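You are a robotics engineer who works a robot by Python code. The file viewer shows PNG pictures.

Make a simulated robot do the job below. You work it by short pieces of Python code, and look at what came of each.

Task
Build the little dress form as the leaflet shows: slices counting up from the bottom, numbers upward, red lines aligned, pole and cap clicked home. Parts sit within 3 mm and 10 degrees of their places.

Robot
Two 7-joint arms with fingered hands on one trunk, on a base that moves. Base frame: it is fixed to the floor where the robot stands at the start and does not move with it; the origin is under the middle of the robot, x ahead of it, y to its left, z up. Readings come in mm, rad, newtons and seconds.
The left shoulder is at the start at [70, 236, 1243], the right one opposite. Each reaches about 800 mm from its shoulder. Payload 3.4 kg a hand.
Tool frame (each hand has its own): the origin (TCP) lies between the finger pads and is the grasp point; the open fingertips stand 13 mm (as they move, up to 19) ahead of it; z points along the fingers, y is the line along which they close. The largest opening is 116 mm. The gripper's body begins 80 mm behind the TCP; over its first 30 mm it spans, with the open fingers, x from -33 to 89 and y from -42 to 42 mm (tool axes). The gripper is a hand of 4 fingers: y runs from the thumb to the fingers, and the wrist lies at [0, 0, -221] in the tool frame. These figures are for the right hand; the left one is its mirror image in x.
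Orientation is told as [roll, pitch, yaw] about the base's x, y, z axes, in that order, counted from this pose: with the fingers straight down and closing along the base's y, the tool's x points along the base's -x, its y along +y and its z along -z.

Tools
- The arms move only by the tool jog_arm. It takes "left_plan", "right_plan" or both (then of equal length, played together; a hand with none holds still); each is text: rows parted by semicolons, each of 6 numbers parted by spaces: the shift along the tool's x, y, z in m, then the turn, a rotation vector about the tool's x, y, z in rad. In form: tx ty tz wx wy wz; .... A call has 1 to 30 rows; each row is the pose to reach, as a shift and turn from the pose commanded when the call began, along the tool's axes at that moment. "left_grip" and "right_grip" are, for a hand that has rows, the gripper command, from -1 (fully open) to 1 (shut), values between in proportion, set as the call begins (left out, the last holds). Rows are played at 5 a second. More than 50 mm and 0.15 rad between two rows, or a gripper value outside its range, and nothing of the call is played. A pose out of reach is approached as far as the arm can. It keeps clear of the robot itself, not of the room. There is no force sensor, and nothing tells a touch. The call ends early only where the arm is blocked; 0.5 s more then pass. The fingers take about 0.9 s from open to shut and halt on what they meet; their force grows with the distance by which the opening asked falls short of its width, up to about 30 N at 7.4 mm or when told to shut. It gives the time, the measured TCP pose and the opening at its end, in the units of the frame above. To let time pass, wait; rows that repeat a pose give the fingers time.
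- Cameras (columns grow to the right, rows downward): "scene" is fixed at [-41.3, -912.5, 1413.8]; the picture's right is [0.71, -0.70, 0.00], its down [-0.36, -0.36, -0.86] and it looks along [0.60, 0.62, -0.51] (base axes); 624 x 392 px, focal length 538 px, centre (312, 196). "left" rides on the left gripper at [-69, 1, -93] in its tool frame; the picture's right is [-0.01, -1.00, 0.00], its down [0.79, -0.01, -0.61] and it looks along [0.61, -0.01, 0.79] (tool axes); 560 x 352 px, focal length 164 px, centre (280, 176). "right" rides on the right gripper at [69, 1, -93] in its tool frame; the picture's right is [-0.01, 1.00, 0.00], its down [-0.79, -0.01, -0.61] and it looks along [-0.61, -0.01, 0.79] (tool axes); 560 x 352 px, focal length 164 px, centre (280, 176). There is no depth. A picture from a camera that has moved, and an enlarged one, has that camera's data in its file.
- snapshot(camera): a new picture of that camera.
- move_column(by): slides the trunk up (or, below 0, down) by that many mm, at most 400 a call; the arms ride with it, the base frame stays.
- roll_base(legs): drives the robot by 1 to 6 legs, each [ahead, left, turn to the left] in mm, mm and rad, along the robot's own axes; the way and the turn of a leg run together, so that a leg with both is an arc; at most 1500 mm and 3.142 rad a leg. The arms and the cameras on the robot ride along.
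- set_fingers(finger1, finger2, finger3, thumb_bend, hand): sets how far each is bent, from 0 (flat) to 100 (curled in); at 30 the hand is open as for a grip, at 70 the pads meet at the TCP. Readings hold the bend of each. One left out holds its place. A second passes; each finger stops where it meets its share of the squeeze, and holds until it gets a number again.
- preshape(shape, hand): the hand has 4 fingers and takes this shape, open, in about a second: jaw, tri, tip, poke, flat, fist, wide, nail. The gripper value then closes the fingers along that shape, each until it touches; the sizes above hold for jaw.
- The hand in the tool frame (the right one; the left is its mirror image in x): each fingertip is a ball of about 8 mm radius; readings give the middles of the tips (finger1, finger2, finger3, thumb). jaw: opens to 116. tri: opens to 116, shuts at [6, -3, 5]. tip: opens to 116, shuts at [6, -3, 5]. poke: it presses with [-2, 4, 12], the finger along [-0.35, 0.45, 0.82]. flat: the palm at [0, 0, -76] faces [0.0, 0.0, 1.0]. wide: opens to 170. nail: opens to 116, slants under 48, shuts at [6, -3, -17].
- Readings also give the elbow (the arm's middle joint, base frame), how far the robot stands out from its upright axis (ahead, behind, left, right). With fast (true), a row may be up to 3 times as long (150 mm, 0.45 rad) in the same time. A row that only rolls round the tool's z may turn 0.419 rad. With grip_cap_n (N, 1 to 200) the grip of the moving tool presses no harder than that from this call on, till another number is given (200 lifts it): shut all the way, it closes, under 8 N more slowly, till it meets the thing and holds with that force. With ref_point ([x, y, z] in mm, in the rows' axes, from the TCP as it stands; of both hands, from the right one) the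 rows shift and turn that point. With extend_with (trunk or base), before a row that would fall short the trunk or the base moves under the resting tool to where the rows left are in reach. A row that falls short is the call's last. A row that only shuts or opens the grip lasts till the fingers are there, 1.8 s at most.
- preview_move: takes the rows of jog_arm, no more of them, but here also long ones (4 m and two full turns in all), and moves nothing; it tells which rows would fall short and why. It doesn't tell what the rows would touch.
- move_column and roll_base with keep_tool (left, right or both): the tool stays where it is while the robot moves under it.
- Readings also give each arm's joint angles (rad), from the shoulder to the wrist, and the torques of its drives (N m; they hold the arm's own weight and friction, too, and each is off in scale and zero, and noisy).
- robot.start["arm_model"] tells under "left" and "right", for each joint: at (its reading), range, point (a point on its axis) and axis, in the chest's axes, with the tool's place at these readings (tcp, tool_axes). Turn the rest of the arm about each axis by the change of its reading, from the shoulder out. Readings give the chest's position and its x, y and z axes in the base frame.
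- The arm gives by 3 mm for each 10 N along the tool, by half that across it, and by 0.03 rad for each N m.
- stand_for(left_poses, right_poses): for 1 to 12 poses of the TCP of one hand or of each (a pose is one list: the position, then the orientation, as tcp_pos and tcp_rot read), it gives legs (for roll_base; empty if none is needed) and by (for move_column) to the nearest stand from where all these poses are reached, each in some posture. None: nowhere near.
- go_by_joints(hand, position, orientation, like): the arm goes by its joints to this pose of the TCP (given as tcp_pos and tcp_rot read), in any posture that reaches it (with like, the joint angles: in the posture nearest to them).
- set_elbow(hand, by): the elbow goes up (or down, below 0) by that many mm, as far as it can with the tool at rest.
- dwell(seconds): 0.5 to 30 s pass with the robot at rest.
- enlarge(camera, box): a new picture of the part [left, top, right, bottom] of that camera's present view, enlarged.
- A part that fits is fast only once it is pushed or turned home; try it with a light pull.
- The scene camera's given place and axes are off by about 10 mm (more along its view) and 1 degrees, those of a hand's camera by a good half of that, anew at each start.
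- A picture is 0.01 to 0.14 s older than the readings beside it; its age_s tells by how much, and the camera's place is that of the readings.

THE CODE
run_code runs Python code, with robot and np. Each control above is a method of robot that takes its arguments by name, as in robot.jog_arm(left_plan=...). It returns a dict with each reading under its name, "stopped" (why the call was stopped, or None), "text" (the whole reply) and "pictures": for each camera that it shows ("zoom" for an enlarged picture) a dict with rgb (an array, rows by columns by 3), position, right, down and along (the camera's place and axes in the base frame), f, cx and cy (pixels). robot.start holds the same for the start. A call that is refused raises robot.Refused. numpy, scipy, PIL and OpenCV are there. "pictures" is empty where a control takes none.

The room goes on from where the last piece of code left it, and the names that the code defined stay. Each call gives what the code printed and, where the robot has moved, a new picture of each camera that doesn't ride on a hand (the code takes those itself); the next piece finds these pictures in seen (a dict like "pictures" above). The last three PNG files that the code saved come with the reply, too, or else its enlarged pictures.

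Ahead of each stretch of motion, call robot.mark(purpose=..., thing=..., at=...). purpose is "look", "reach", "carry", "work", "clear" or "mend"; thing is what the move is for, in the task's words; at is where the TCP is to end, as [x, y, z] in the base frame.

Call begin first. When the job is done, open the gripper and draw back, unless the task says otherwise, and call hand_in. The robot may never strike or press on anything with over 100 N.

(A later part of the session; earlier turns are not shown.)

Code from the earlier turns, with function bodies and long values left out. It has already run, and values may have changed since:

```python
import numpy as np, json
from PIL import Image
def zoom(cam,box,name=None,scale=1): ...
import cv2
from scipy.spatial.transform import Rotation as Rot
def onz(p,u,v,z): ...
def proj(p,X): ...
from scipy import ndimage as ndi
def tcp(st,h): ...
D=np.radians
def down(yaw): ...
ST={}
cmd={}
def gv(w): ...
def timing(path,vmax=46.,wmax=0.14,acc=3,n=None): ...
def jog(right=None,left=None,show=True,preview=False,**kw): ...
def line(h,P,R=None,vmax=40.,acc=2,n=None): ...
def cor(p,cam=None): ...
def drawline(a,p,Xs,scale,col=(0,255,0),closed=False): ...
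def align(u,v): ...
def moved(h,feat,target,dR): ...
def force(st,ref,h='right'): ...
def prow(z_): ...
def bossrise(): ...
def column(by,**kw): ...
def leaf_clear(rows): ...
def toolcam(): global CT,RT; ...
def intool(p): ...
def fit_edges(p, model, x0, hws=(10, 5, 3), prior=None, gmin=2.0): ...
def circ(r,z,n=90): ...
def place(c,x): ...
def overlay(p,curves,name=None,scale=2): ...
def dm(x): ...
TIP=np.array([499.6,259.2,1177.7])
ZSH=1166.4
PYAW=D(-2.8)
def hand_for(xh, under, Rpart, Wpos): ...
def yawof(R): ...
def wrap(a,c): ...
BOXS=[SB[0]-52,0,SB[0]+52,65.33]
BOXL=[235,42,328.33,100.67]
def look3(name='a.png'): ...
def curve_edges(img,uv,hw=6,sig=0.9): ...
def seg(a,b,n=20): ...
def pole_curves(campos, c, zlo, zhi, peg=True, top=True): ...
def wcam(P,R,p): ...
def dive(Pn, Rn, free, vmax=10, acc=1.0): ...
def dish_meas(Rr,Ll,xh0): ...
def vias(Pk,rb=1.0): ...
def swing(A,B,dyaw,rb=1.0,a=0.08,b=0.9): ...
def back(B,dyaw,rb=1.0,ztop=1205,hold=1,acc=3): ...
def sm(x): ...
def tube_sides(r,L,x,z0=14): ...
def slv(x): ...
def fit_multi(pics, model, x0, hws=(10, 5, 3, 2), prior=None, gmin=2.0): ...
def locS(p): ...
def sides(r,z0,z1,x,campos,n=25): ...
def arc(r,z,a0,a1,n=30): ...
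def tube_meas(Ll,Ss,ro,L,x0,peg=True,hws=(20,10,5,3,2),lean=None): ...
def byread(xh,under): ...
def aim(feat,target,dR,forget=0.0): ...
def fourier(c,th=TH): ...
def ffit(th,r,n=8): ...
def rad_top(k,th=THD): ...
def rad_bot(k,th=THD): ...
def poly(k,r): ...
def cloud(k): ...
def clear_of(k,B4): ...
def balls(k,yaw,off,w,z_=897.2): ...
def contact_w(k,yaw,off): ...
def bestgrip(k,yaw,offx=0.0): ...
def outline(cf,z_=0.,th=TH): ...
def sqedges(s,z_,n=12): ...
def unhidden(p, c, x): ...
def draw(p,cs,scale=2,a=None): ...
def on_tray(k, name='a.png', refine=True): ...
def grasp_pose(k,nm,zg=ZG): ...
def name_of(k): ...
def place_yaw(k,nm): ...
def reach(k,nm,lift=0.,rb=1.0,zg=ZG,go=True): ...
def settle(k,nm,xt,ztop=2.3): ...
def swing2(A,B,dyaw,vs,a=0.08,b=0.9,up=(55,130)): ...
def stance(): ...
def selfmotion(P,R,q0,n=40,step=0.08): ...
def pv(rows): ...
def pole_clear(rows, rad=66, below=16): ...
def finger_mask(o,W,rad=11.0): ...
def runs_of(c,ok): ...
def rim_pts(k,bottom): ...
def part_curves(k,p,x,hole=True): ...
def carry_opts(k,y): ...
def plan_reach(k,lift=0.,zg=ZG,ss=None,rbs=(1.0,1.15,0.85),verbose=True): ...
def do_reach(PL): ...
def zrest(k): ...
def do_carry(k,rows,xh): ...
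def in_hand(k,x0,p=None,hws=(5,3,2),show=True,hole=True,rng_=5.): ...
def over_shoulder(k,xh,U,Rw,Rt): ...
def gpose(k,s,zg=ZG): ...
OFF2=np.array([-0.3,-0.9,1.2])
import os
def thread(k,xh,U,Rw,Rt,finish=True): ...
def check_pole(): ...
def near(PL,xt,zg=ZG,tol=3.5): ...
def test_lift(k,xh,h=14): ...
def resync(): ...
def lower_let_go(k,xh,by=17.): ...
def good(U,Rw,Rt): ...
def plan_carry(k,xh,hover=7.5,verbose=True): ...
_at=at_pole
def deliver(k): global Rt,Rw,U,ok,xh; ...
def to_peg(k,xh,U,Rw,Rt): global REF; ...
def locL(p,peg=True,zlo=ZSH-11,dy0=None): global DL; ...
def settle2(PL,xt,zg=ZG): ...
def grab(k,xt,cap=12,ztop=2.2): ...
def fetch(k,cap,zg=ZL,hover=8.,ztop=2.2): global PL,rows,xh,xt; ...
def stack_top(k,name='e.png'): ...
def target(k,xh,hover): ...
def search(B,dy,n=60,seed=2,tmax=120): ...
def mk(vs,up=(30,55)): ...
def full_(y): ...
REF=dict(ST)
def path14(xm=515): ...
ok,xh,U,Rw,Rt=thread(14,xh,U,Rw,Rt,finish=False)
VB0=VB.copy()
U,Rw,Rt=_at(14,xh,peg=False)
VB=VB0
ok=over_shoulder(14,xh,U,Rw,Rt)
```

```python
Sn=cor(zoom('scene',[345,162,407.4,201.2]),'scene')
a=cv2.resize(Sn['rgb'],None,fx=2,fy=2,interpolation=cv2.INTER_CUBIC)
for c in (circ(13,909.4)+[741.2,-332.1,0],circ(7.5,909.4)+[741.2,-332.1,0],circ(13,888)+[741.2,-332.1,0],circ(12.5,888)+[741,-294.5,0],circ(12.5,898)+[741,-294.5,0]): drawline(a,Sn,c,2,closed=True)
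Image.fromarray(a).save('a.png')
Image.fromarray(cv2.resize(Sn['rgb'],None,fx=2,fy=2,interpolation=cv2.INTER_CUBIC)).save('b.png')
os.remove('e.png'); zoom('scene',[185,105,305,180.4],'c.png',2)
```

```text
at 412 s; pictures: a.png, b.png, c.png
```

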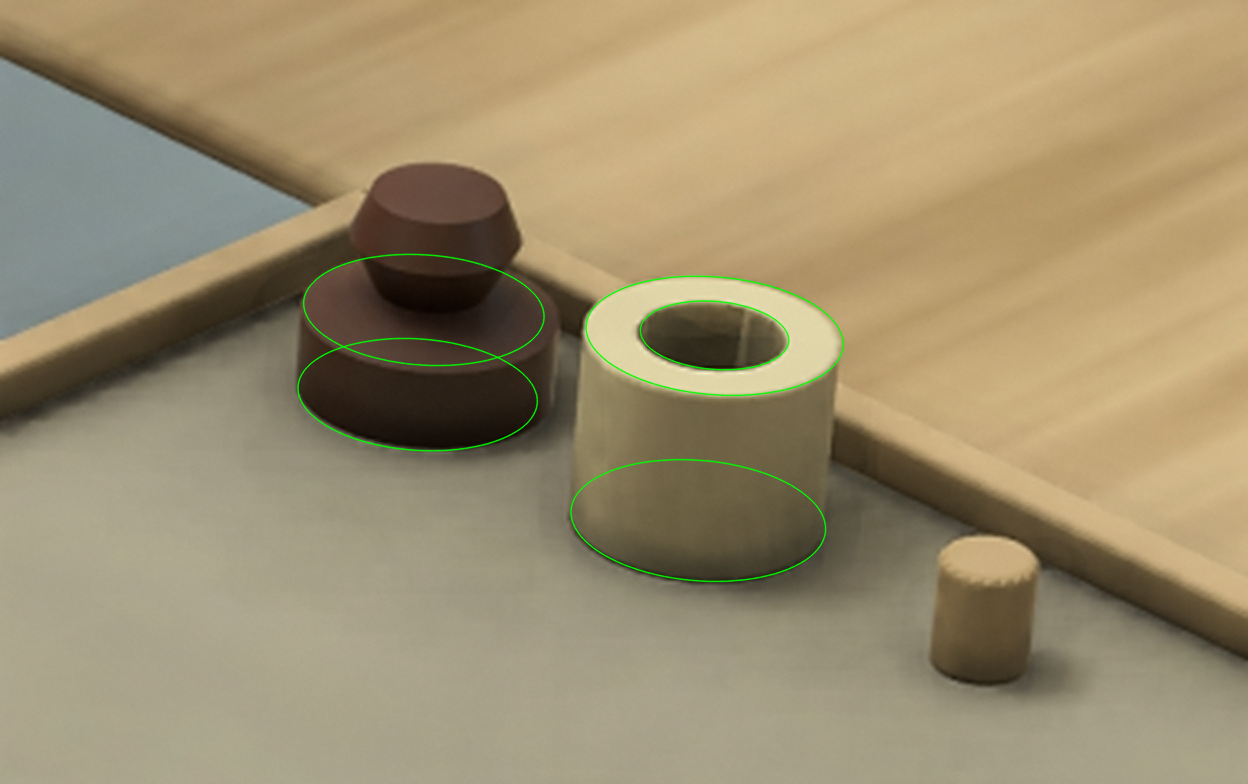

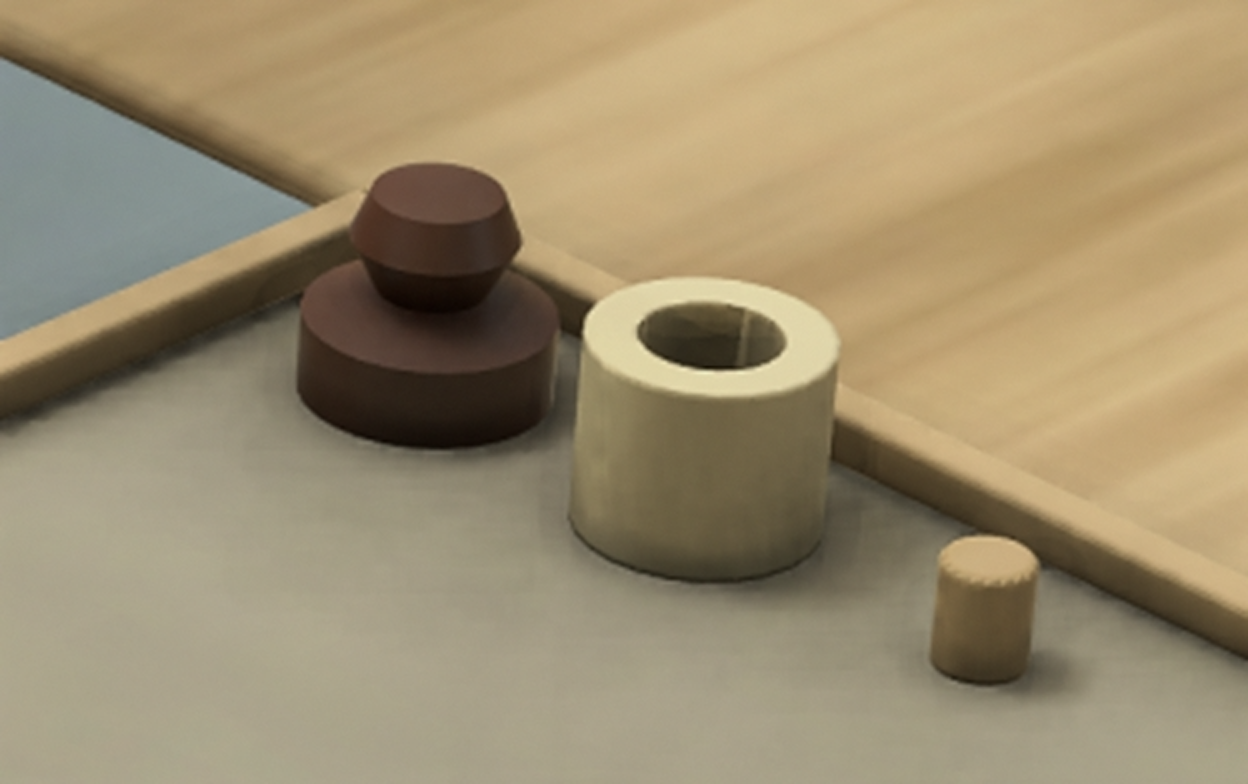

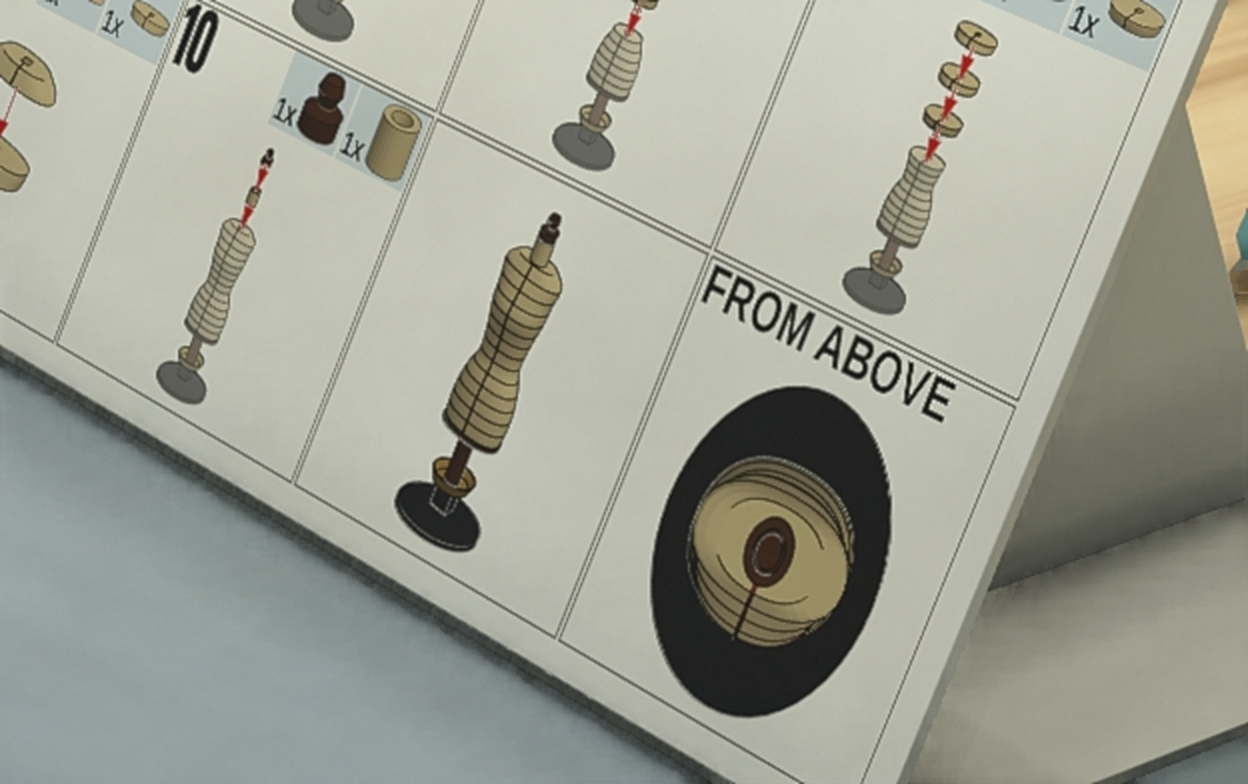

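```python
az=np.arctan2(*(Sn['position'][:2]-[742,-294])[::-1])
def capm(x):
    cx,cy,rb,hb,rk,hk,rt,ht,rw=x; o=np.array([cx,cy,888.])
    return [arc(rb,0.2,az-1.35,az+1.35)+o,arc(rb,hb,az-2.1,az+2.1)+o,arc(rk,hk,az-1.5,az+1.5)+o,circ(rt,ht,50)+o,arc(rw,hb+0.1,az-1.2,az+1.2)+o]
xc,e=fit_edges(Sn,capm,[742.3,-294.2,13.4,9,8.8,18,7,23.5,5.8],(8,5,3,2),gmin=0.6); print(xc.round(2),e)
Image.fromarray(draw(Sn,capm(xc),2)).save('a.png'); os.remove('b.png'); os.remove('c.png')
print('peg',onz(Sn,(988/2,558/2),900))
```

```text
[ 742.15 -294.43   13.45    9.15    8.96   18.16    6.96   23.16    6.01] 0.12454112213311949
Traceback (most recent call last):
  File "code169", line 7, in <module>
    print('peg',onz(Sn,(988/2,558/2),900))
                ~~~^^^^^^^^^^^^^^^^^^^^^^
TypeError: onz() missing 1 required positional argument: 'z'
at 412 s; pictures: a.png
```

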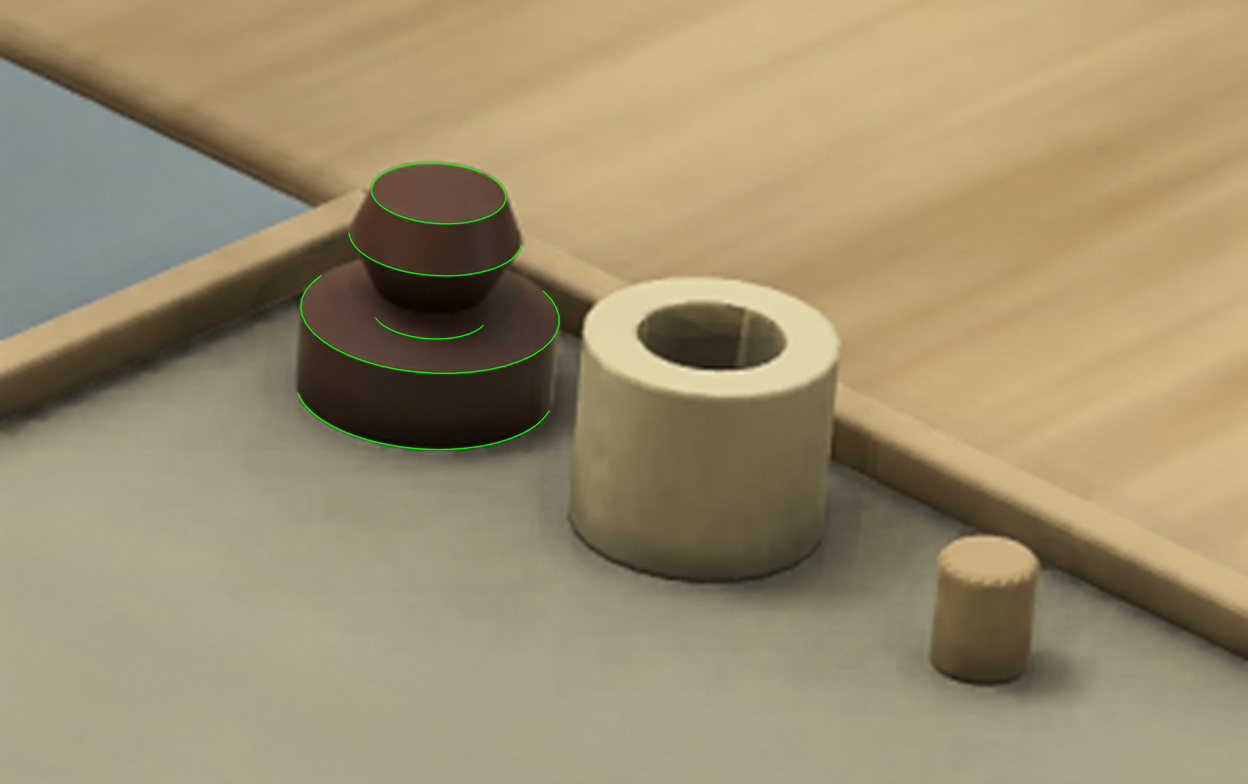

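```python
print('peg',onz(Sn,988/2,558/2,900))
NECK=np.array([741.2,-332.1,888.]); CAP=np.array([742.15,-294.43,888.]); LN=21.4; FLIP=Rot.from_rotvec([np.pi,0,0])
def tool_mask(o,W,rad=10.5):
    T=np.array(ST['right_fingertips']); ok=np.ones(len(W),bool); d=W-o; dd=(d*d).sum(1)
    for t in T:
        for s in np.linspace(0,1,9):
            f=t+s*np.array([0,np.sign(t[1])*(30-0.33*abs(t[1])),-42]); u=np.clip(((f-o)@d.T)/dd,0,1); ok&=np.linalg.norm(o+d*u[:,None]-f,axis=1)>rad+2*s
    return ok
CB=4.2
def round_curves(kind,p,x,tool=False,bore=True):
    o=p['position']; c=Rot.from_rotvec(x[3:]).as_matrix().T@(o-x[:3]); a=np.arctan2(c[1],c[0]); xx=np.r_[x[:3],x[3:]]
    if kind=='neck':
        cs=[circ(12.8,0,70),arc(12.9,LN-0.2,a-1.2,a+1.2)]+([circ(7.5,0,50)] if bore else []) if c[2]<0 else [circ(12.8,LN,70),arc(12.9,0.2,a-1.2,a+1.2)]+([circ(7.5,LN,50)] if bore else [])
        cs+=sides(13,1,LN-1,xx,o,20)
    else:
        cs=[circ(13.4,0,70),arc(13.5,9,a-1.2,a+1.2)]+([circ(CB,0,40)] if bore else []) if c[2]<0 else [arc(13.45,0.2,a-1.25,a+1.25),arc(13.5,9.1,a-2.1,a+2.1,50),arc(9,18.1,a-1.5,a+1.5),circ(7,23.1,50)]
        cs+=sides(13.5,0.8,8.3,xx,o,12)
    out=[]; H_,W_=p['rgb'].shape[:2]
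    for cv in cs:
        W=place(cv,x); uv=proj(p,W); ok=(tool_mask(o,W) if tool else finger_mask(o,W,10.))&(uv[:,0]>8)&(uv[:,0]<W_-8)&(uv[:,1]>8)&(uv[:,1]<H_-8)
        if not tool and c[2]<0:
            far=(cv[:,:2]@c[:2]<0)&(np.hypot(cv[:,0],cv[:,1])>10)&(np.abs(cv[:,0]*np.sin(a)-cv[:,1]*np.cos(a))<6.5); ok&=~far
        out+=runs_of(cv,ok)
    return out
BOXN=[220,100,340,175.4]
def round_in_hand(kind,x0,name='a.png',level=None,rng_=4.5,box=None,bore=True):
    p=intool(zoom('right',box or BOXN)); x0=np.array(x0,float); R0=Rot.from_rotvec(x0[3:]); cs=round_curves(kind,p,x0,True,bore); allc=place(np.vstack(cs),x0)
    g=ndi.gaussian_gradient_magnitude(p['rgb'].astype(float).mean(2),2.0); best=(-1,)
    for dz in (-2,0,2):
        for dx in np.arange(-rng_,rng_+.1,0.3):
            for dy in np.arange(-rng_,rng_+.1,0.3):
                s=np.minimum(ndi.map_coordinates(g,(proj(p,allc+[dx,dy,dz])-0.5).T[::-1],order=1),3).sum()
                if s>best[0]: best=(s,dx,dy,dz)
    f6=lambda y:np.r_[y[:3],(Rot.from_rotvec(np.r_[y[3:5],0])*R0).as_rotvec()]; y=np.r_[x0[:3]+best[1:],0,0]; cs=round_curves(kind,p,f6(y),True,bore)
    y,e=fit_edges(p,lambda y:[place(c,f6(y)) for c in cs],y,(7,4,3),prior=lambda y:np.r_[y[3:5]/(0.001 if level else 0.02),(y[2]-x0[2])/3],gmin=0.6); x=f6(y)
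    Image.fromarray(draw(p,[place(c,x) for c in cs],1.5)).save(name); ax=Rot.from_rotvec(x[3:]).as_matrix()[:,2]
    print(kind,'underside in tool',x[:3].round(2),'axis lean deg',np.degrees(ax[:2]).round(2),'fit',round(e,2)); return x
def tool_pose_of(Wp):
    Pm,Rm=tcp(ST,'right'); return np.r_[Rm.T@(Wp-Pm),Rot.from_matrix(Rm.T).as_rotvec()]
Rg=down(D(-92.7)); Gn=NECK+[0,0,16.0]-Rg@[19,0,5]; print(Gn)
y0=wrap(yawof(cmd['right'][1]),D(-10)); rows=back((Gn+[0,0,17],Rg),D(-92.7)-y0,1.0,hold=0)
sw=timing(swing((Gn,Rg),(TIP+[19,0,30],down(PYAW)),D(90),1.0),n=16,acc=0.01)
print(len(rows),leaf_clear(rows),pv(rows),pv(rows[2::3]+[(Gn,Rg)]+sw+[(TIP+[19,0,-14],down(PYAW))]))
```

```text
peg [ 738.489 -370.254  900.   ]
[ 740.305 -351.079  909.   ]
27 38.68732491229138 OK OK
at 412 s; pictures: scene
```

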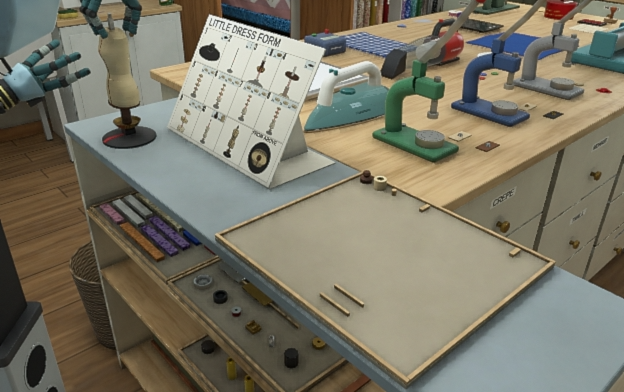

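```python
robot.mark(purpose='reach',thing='neck',at=[float(v) for v in Gn.round()])
jog(rows,right_grip=gv(46)); check_pole(); stack_top(14)
BOXN=[220,80,340,155.4]; xt=round_in_hand('neck',tool_pose_of(NECK),level=True); print(tool_pose_of(NECK)[:3].round(2))
```

```text
t 417.6 stopped None chest [66.6, -127.1, 1394.5]
right [740.6, -352.9, 927.0] [ -0.1   0.1 -92.5] open 46.7 q [  71.   80. -125.   59.  121.  -44.   15.] elbow [516.7, -377.2, 1356.8] err [ 0.3 -1.8  1. ] [0.12 0.11 0.22]
left [396.7, 265.1, 1095.1] [-179.7  -70.   175.4] open 115.8 q [  22.   32.  -63.   77. -151.  -47.  -81.] elbow [-72.0, 249.1, 1172.7] err [-1.9 -2.  -0.9] [-0.09 -0.03  0.23]
pole: scene sideways, up [-0.08  0.4 ] fit 0.12 | left [ 0.44 -0.16]
top of 14 [  -0.04    0.01 1142.88] expected 1143.0 yaw -1.8 fit 0.09
neck underside in tool [20.85 -1.8  37.16] axis lean deg [ 0.12 -0.11] fit 0.53
[20.73 -0.22 39.04]
at 418 s; pictures: scene, e.png, a.png
```

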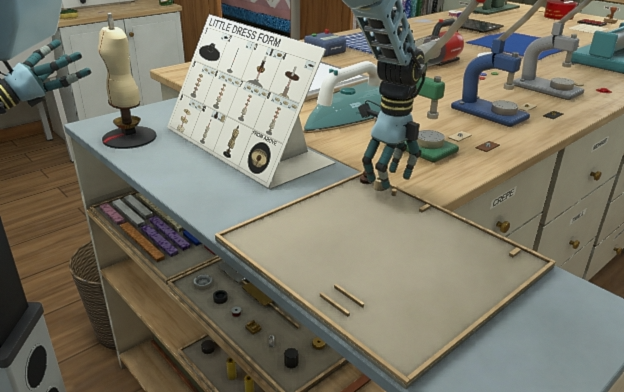

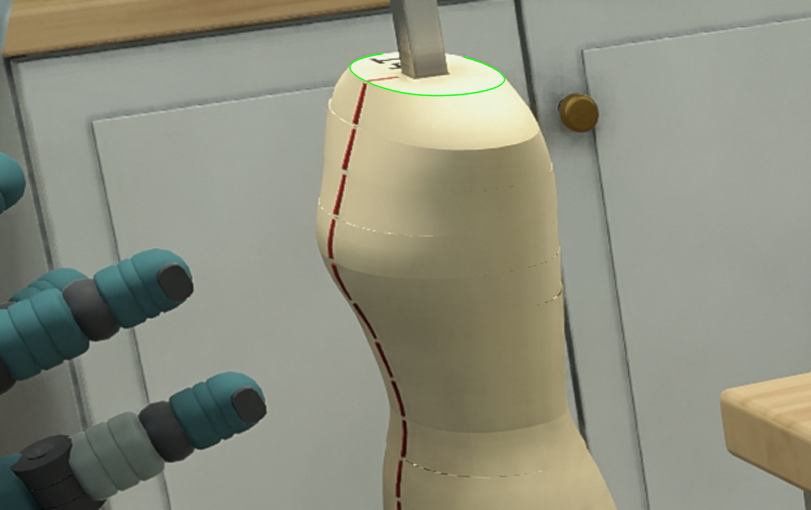

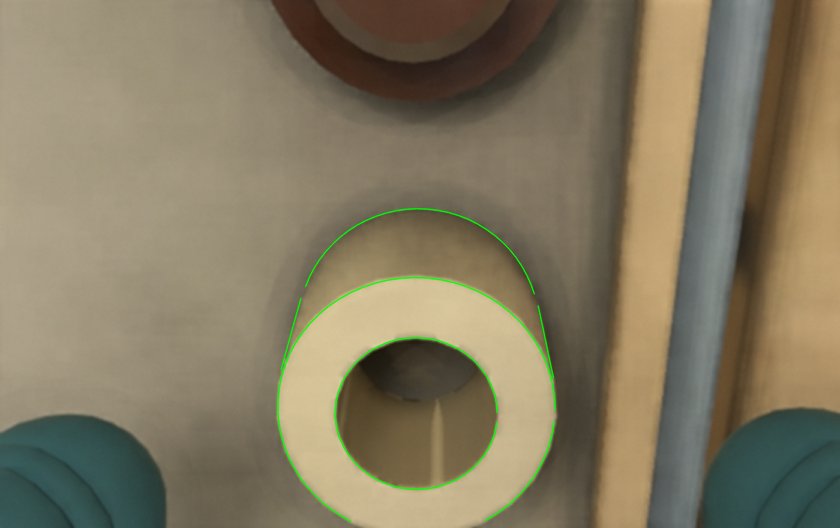

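```python
P,R=cmd['right']; Pn=P+R@np.array([0.9,-1.2,17.2]); REF=dict(ST)
jog(dive(Pn,R,4,vmax=8),right_grip=gv(38),show=False); print(ST['right_tcp_pos'],force(ST,REF).round(1))
BOXN=[220,105,340,180.4]; xt=round_in_hand('neck',tool_pose_of(NECK),level=True)
if abs(xt[0]-19)<2 and abs(xt[1])<3.5:
    jog([cmd['right']]*2,right_grip=gv(20),grip_cap_n=8,show=False); print(ST['right_opening'],ST['right_fingertips'])
    xh=round_in_hand('neck',xt,'c.png',level=True)
os.remove('e.png')
```

```text
[740.0, -351.6, 908.5] [-0.1 -0.5 -0. ]
neck underside in tool [18.96 -0.18 20.13] axis lean deg [0. 0.] fit 0.54
21.0 [[19.2, 18.9, 5.1], [-18.8, 10.2, 1.7], [-18.9, -10.9, 2.1], [18.4, -18.7, 4.3]]
neck underside in tool [19.47  0.12 19.88] axis lean deg [0.71 0.01] fit 0.43
at 421 s; pictures: scene, a.png, c.png
```

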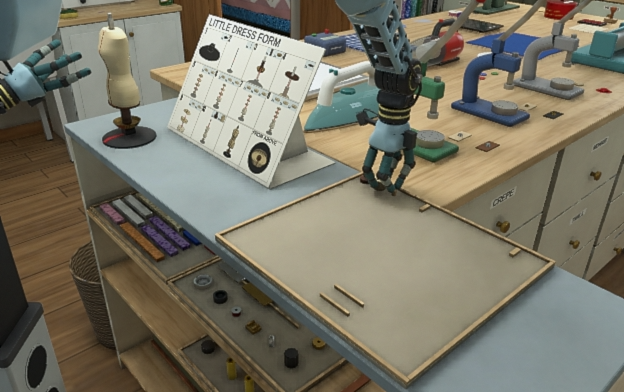

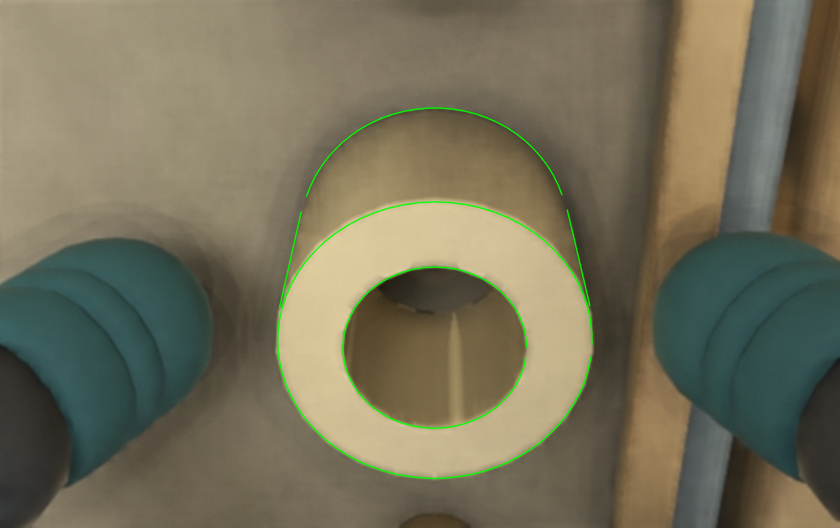

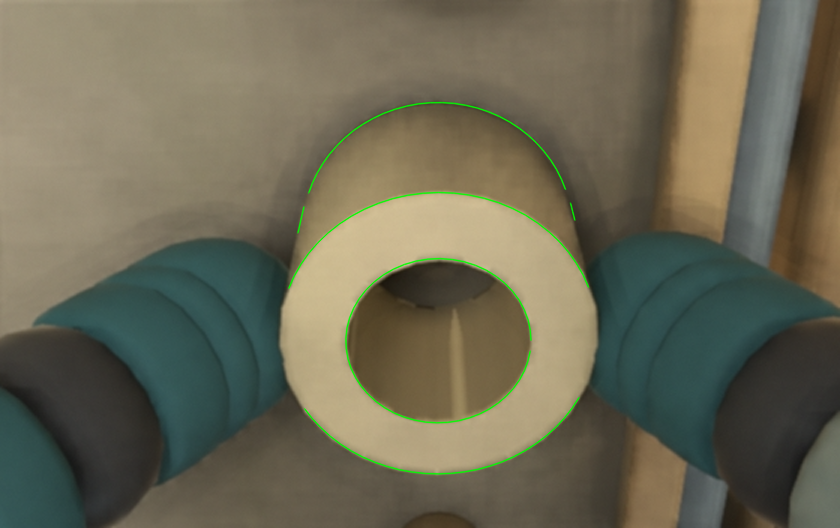

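```python
zoom('right',[220,150,340,225.4],'a.png',1.2); zoom('scene',[355,165,417.4,204.2],'b.png',1.2); os.remove('c.png')
def round_target(xh,yaw,hover):
    R=down(yaw); ax=R@Rot.from_rotvec(xh[3:]).as_matrix()[:,2]; R=align(ax,np.array([0,0,1.]))@R
    return (TIP+[0,0,hover]-R@xh[:3]-OFF2,R)
B=round_target(xh,PYAW,8.); dy=wrap(yawof(B[1])-yawof(cmd['right'][1]),0)
rows=timing(swing(cmd['right'],B,dy,1.0),vmax=47,wmax=0.146)
print(B[0].round(1),len(rows),leaf_clear(rows),pole_clear([(p+R@[19,0,0],R) for p,R in rows],rad=55,below=22),pv(rows+[(B[0]-[0,0,43],B[1])]),np.degrees(ST['right_joint angles']).round())
```

```text
[ 519.6  259.  1204.1] 22 34.00000618848976 25.646905342800665 OK [  67.   76. -124.   56.  126.  -42.   13.]
at 421 s; pictures: scene, a.png, b.png
```

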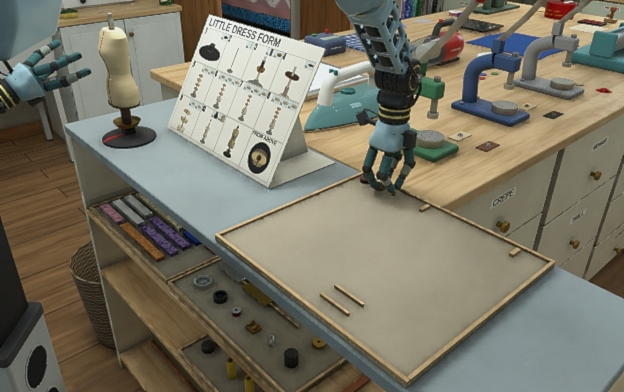

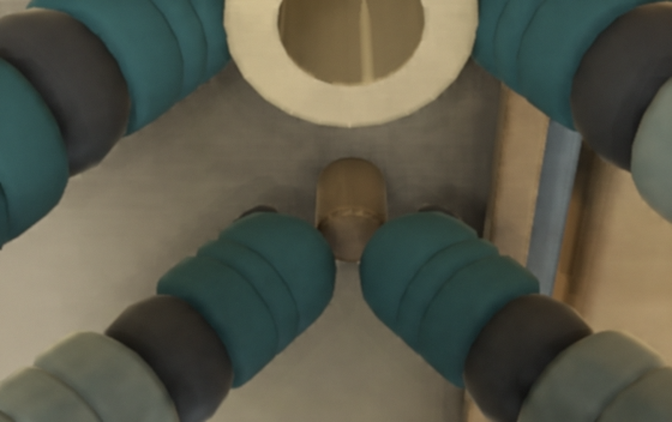

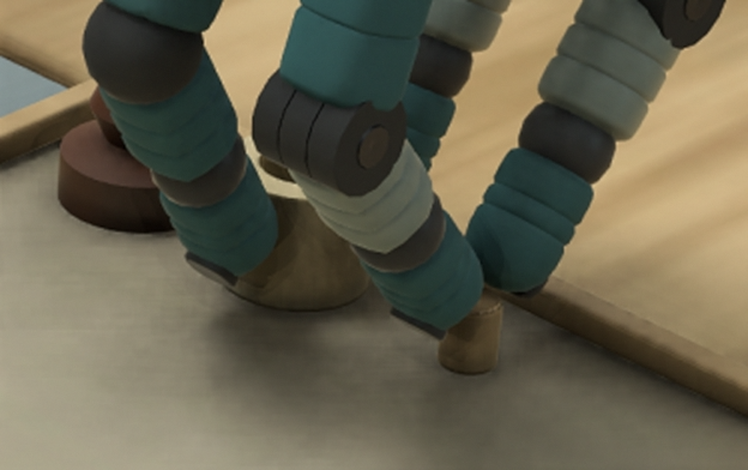

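```python
r9=timing(swing(cmd['right'],B,dy,0.88),vmax=47,wmax=0.146)
if pv(r9+[(B[0]-[0,0,43],B[1])])=='OK' and leaf_clear(r9)>leaf_clear(rows): rows=r9
robot.mark(purpose='carry',thing='neck',at=[519.,259.,1163.])
jog(rows)
def round_at_pole(kind,xh,peg=True,bore=True,name='b.png'):
    Ll=zoom('left',BOXL); Ss=zoom('scene',[BOXS[0]+20,0,BOXS[0]+90,43.97]); lp,dl,e0,cs=locL(Ll,peg); sp=locS(Ss)
    W,Rw=byread(xh,[0,0,0]); x0=W+VB; f6=lambda y:np.r_[y[:3],Rot.from_matrix(Rot.from_rotvec(np.r_[y[3:5],0]).as_matrix()@Rw).as_rotvec()]; pics=[lp,sp]
    G=[ndi.gaussian_gradient_magnitude(p['rgb'].astype(float).mean(2),2.0) for p in pics]; y=np.r_[x0,0,0]
    A=[place(np.vstack(round_curves(kind,p,f6(y),bore=bore)),f6(y)) for p in pics]; best=(-1,)
    for d in np.stack(np.meshgrid(*[np.arange(-2.4,2.5,0.4)]*3),-1).reshape(-1,3):
        s=sum(np.minimum(ndi.map_coordinates(g,(proj(p,a+d)-0.5).T[::-1],order=1),3).sum() for g,p,a in zip(G,pics,A))
        if s>best[0]: best=(s,d)
    y[:3]+=best[1]
    for hws in ((5,4),(3,2)):
        C=[round_curves(kind,p,f6(y),bore=bore) for p in pics]
        y,e=fit_multi(pics,lambda y:[[place(c,f6(y)) for c in cc] for cc in C],y,hws,prior=lambda y:np.r_[(y[:3]-x0)/2,y[3:]/0.03],gmin=0.8)
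    x=f6(y); ax=Rot.from_rotvec(x[3:]).as_matrix()[:,2]
    Image.fromarray(np.hstack([draw(lp,[place(c,x) for c in C[0]]+cs,1.5),np.pad(draw(sp,[place(c,x) for c in C[1]],1.34),((0,3),(0,0),(0,0)))[:528]])).save(name)
    print(kind,'underside less tip',(x[:3]-TIP).round(2),'less readings',(x[:3]-W).round(2),'axis lean deg',np.degrees(ax[:2]).round(2),'fit',round(e0,2),round(e,2),'left cam',dl.round(2))
    return x[:3],ax
xh=round_in_hand('neck',xh); U,ax=round_at_pole('neck',xh)
```

```text
t 427.0 stopped None chest [65.9, -123.5, 1392.9]
right [522.4, 256.7, 1203.2] [-0.1  0.6 -2.7] open 19.4 q [ 93.   7. -88.  48.  91. -93.  -0.] elbow [476.3, -48.3, 1405.7] err [ 2.8 -2.3 -0.9] [-0.13 -0.13  0.11]
left [396.0, 267.8, 1095.6] [-179.6  -70.   175.1] open 115.8 q [  22.   33.  -63.   78. -151.  -46.  -81.] elbow [-76.6, 247.3, 1172.5] err [-2.6  0.7 -0.4] [-0.13  0.03  0.05]
neck underside in tool [21.05 -0.15 20.22] axis lean deg [1.18 1.23] fit 0.55
neck underside less tip [ 1.02 -1.93  5.44] less readings [-0.54 -0.23 -0.05] axis lean deg [0.8 1.4] fit 0.14 0.27 left cam [-0.04  0.67]
at 427 s; pictures: scene, a.png, b.png
```

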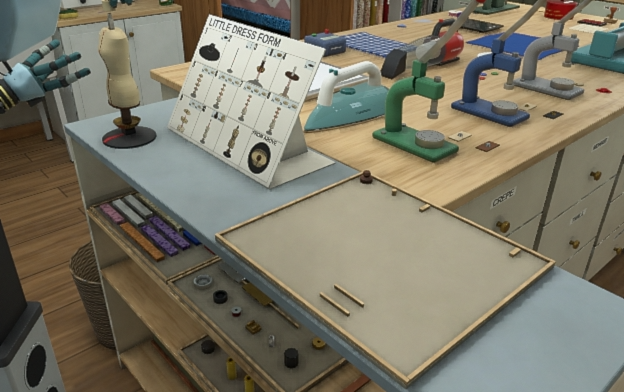

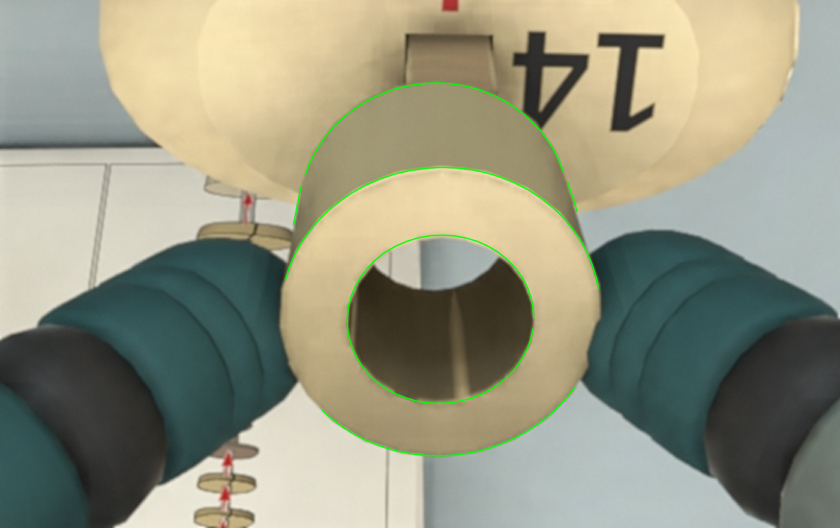

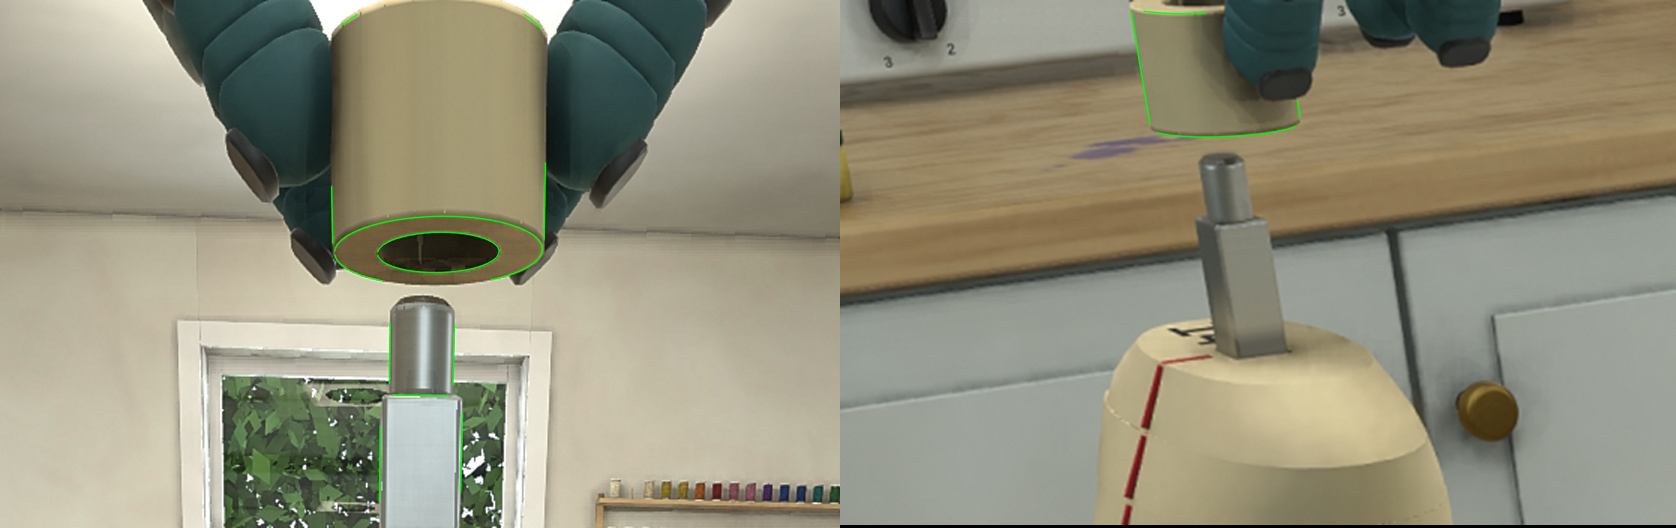

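```python
Pn,Rn=moved('right',U,np.r_[TIP[:2]+0.3*(U-TIP)[:2],ZSH+2.5],align(ax,np.array([0,0,1.])))
jog(dive(Pn,Rn,5,vmax=10),show=False); REF=dict(ST); print(ST['right_opening'],(tcp(ST,'right')[0]-cmd['right'][0]).round(1))
xh=round_in_hand('neck',xh); U,ax=round_at_pole('neck',xh,peg=False,bore=False)
```

```text
19.7 [ 1.2 -0.6 -1.3]
neck underside in tool [21.19  0.14 20.29] axis lean deg [ 0.98 -0.6 ] fit 0.55
neck underside less tip [-0.91  0.98 -7.8 ] less readings [-0.01 -0.58  1.33] axis lean deg [-0.18 -1.56] fit 0.22 0.41 left cam [-0.11  0.67]
at 428 s; pictures: scene, a.png, b.png
```

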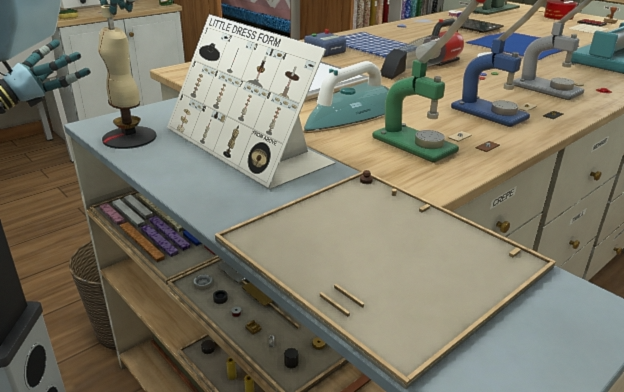

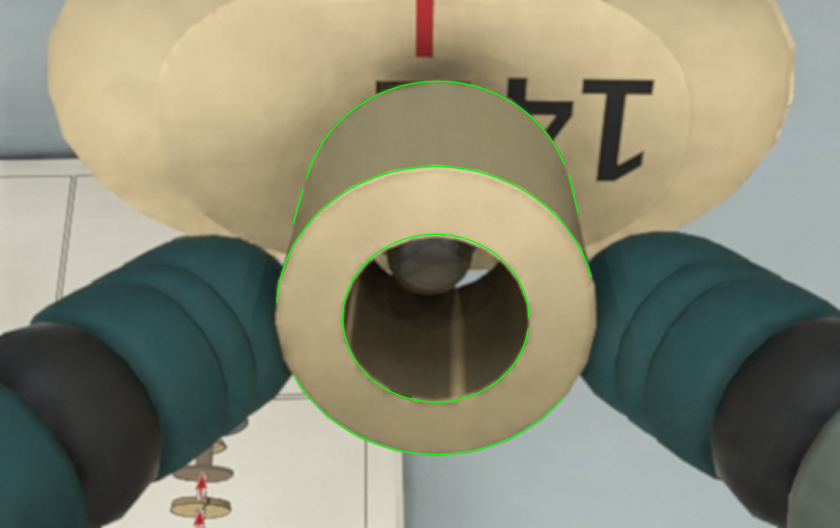

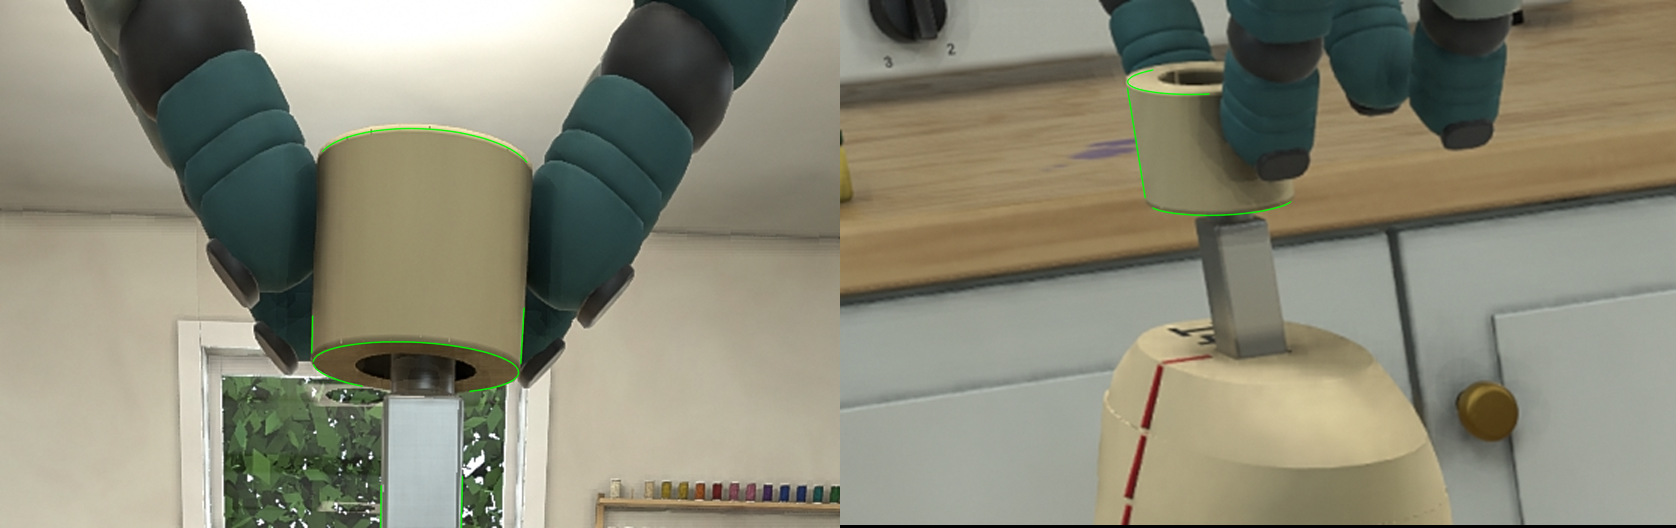

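```python
Pn,Rn=moved('right',U+[-0.1,0,0],np.r_[TIP[:2],ZSH-5],align(ax*[0.5,0.5,1],np.array([0,0,1.])))
r=jog(dive(Pn,Rn,2.8,vmax=4.5),show=False); F=force(ST,REF); x2=round_in_hand('neck',xh,bore=False); print(F.round(1),ST['right_tcp_pos'])
if abs(F[2])<2.5 and abs(x2[2]-xh[2])<1.5 and not r['stopped']:
    P,R=cmd['right']; r=jog(line('right',P-[0,0,17.3],vmax=9,acc=1),show=False); print(force(ST,REF).round(1),ST['right_tcp_pos'],r['stopped'])
    if not r['stopped']:
        robot.mark(purpose='clear',thing='neck',at=[float(v) for v in cmd['right'][0].round()])
        jog([cmd['right']],right_grip=gv(44),show=False)
zoom('left',[235,62,328.33,120.67],'b.png',1.5)
```

```text
neck underside in tool [20.78  0.14 20.17] axis lean deg [ 2.58 -0.58] fit 0.29
[-0.2 -0.1 -0. ] [518.8, 257.9, 1181.9]
[-0.4 -0.4 -0.1] [520.1, 258.8, 1164.6] None
at 432 s; pictures: scene, a.png, b.png
```

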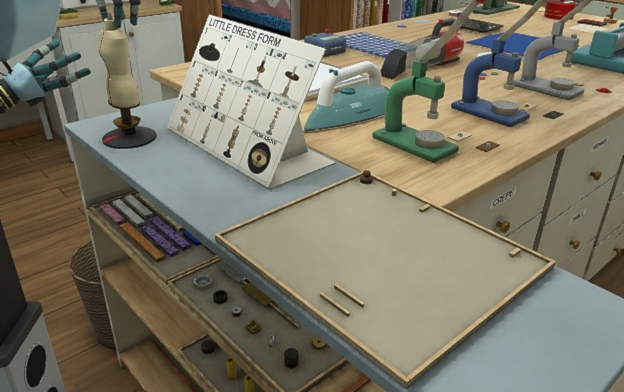

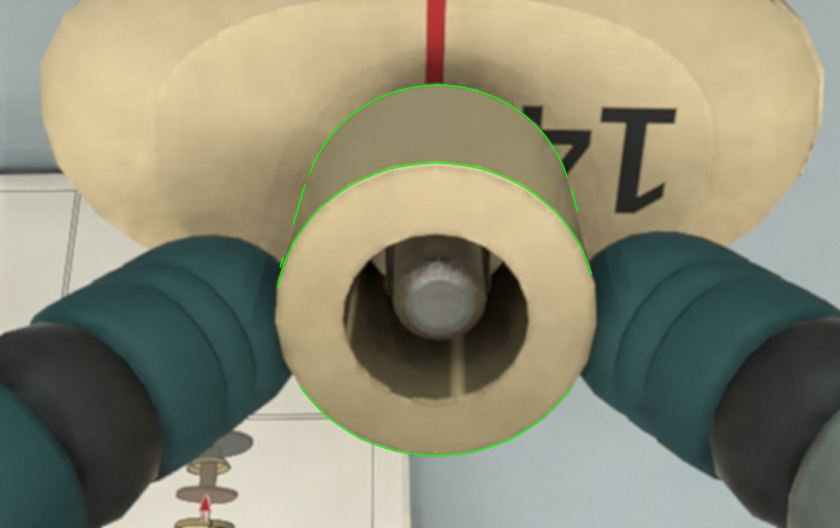

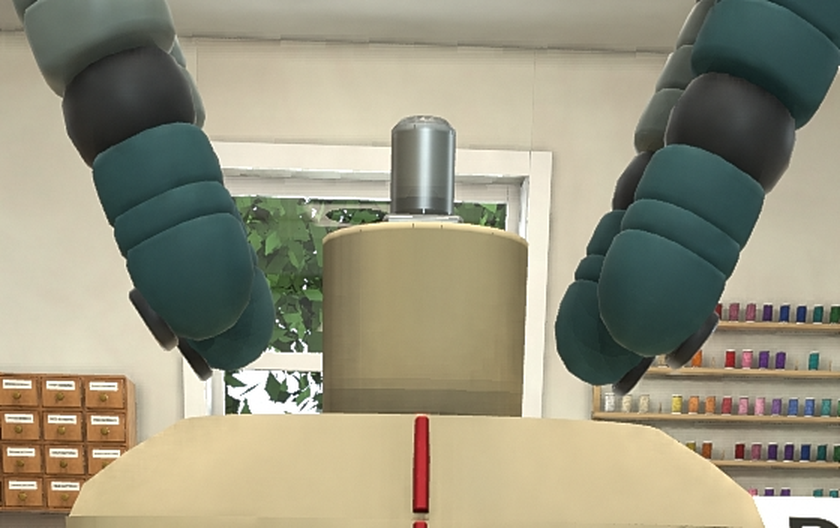

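```python
Gc=CAP+[0,0,16.3]-Rg@[18.8,0,4.6]; print(Gc)
y0=wrap(yawof(cmd['right'][1]),D(-10))
for rb in (0.88,1.0,0.8):
    rows=back((Gc+[0,0,16],Rg),D(-92.7)-y0,rb,hold=0)
    sw=timing(swing((Gc,Rg),(TIP+[19,0,30],down(PYAW)),D(90),rb),n=16,acc=0.01); t=(pv(rows),pv(rows[2::3]+[(Gc,Rg)]+sw+[(TIP+[19,0,0],down(PYAW))])); lc=leaf_clear(rows)
    print(rb,len(rows),lc,t)
    if t==('OK','OK') and lc>30: break
if t==('OK','OK') and lc>30:
    robot.mark(purpose='reach',thing='cap',at=[float(v) for v in Gc.round()])
    jog(rows,right_grip=gv(32)); BOXN=[220,85,340,160.4]; xt=round_in_hand('cap',tool_pose_of(CAP),level=True); print(tool_pose_of(CAP)[:3].round(2))
    L0=zoom('left',[235,62,328.33,120.67],'b.png',1.5)
```

```text
[ 741.264 -313.209  908.9  ]
0.88 21 31.237509473015432 ('OK', 'OK')
t 437.0 stopped None chest [67.8, -127.1, 1397.3]
right [740.1, -310.3, 925.4] [  0.1  -0.2 -92.5] open 32.5 q [  67.   78. -116.   63.  112.  -45.   26.] elbow [520.1, -372.2, 1354.8] err [-1.2  2.9  0.5] [-0.18 -0.11  0.17]
left [397.8, 267.0, 1095.1] [-179.9  -70.1  175.3] open 115.8 q [  22.   32.  -63.   76. -151.  -47.  -80.] elbow [-72.0, 250.2, 1173.1] err [-0.8 -0.1 -0.9] [-0.04  0.08  0.01]
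cap underside in tool [16.51  1.73 38.08] axis lean deg [-0.35  0.09] fit 0.17
[16.06  1.27 37.35]
at 437 s; pictures: scene, a.png, b.png
```

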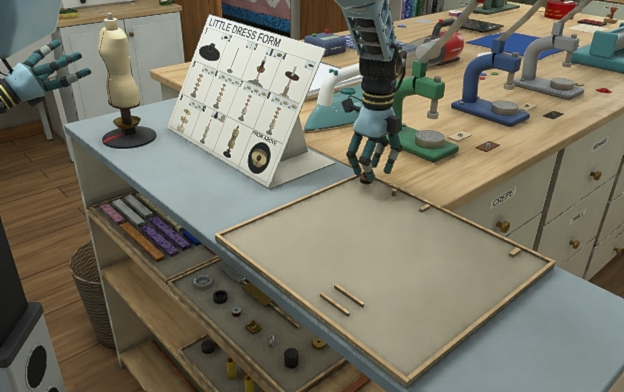

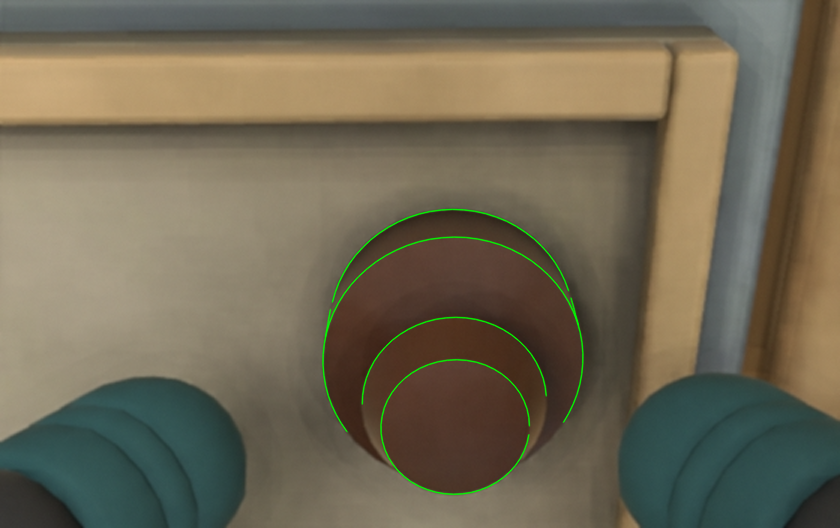

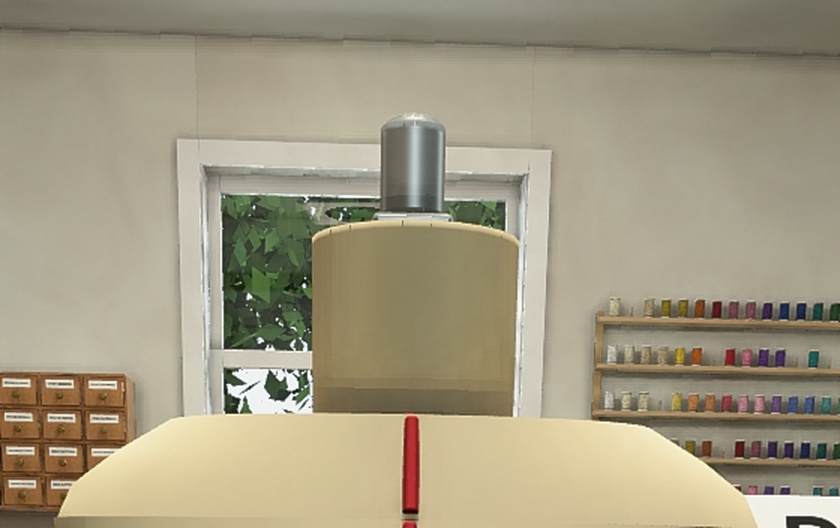

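```python
P,R=cmd['right']; Pn=P+R@np.array([-1.0,1.0,16.8]); REF=dict(ST)
jog(dive(Pn,R,4,vmax=8),show=False); print(ST['right_tcp_pos'],force(ST,REF).round(1),ST['right_fingertips'])
BOXN=[220,105,340,180.4]; xt=round_in_hand('cap',tool_pose_of(CAP),level=True); os.remove('b.png')
```

```text
[742.0, -313.6, 907.7] [ 0.2 -0.7 -0.3] [[19.1, 23.8, 3.0], [-18.9, 23.6, 4.9], [-18.7, -23.7, 3.6], [17.5, -23.7, 4.4]]
cap underside in tool [19.09 -0.92 20.25] axis lean deg [-0.21 -0.12] fit 0.18
at 438 s; pictures: scene, a.png
```

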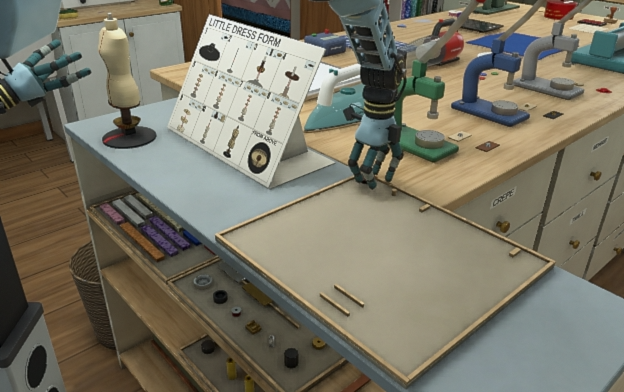

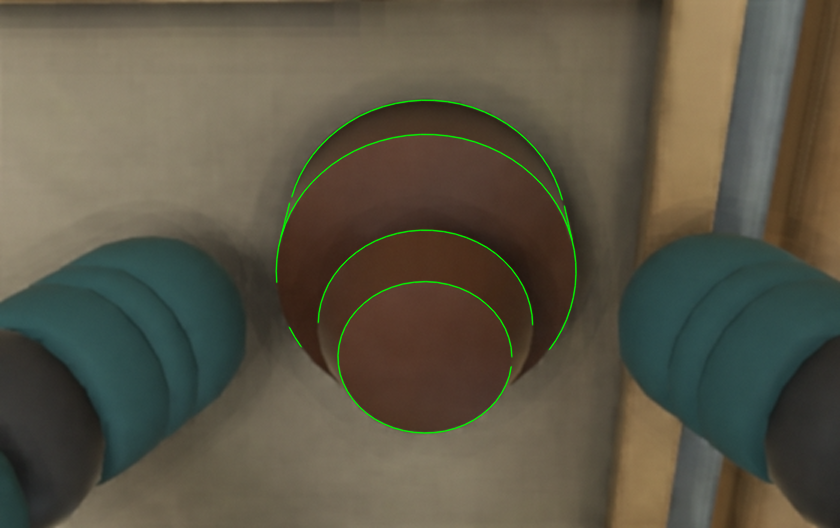

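```python
p=intool(zoom('right',BOXN))
def sil(c,r,a0,a1):
    d=c-p['position']; L=np.linalg.norm(d); d/=L; u=p['right']-d*(d@p['right']); u/=np.linalg.norm(u); v=np.cross(d,u); th=np.linspace(a0,a1,30)
    return c-d*r*r/L+r*np.sqrt(1-(r/L)**2)*(np.cos(th)[:,None]*u+np.sin(th)[:,None]*v)
def m(y): return [sil(np.array([y[0],y[1],4.2]),y[4],-1.7,0.7),sil(np.array([y[2],y[3],4.2]),y[4],np.pi-0.7,np.pi+1.7)]
y,e=fit_edges(p,m,[18.8,-23.7,18.8,23.8,8.],(10,5,3)); print(y.round(2),e)
Image.fromarray(draw(p,m(y),1.5)).save('a.png')
```

```text
[ 18.35 -24.1   18.28  23.25   7.7 ] 0.16667014448648765
at 438 s; pictures: a.png
```

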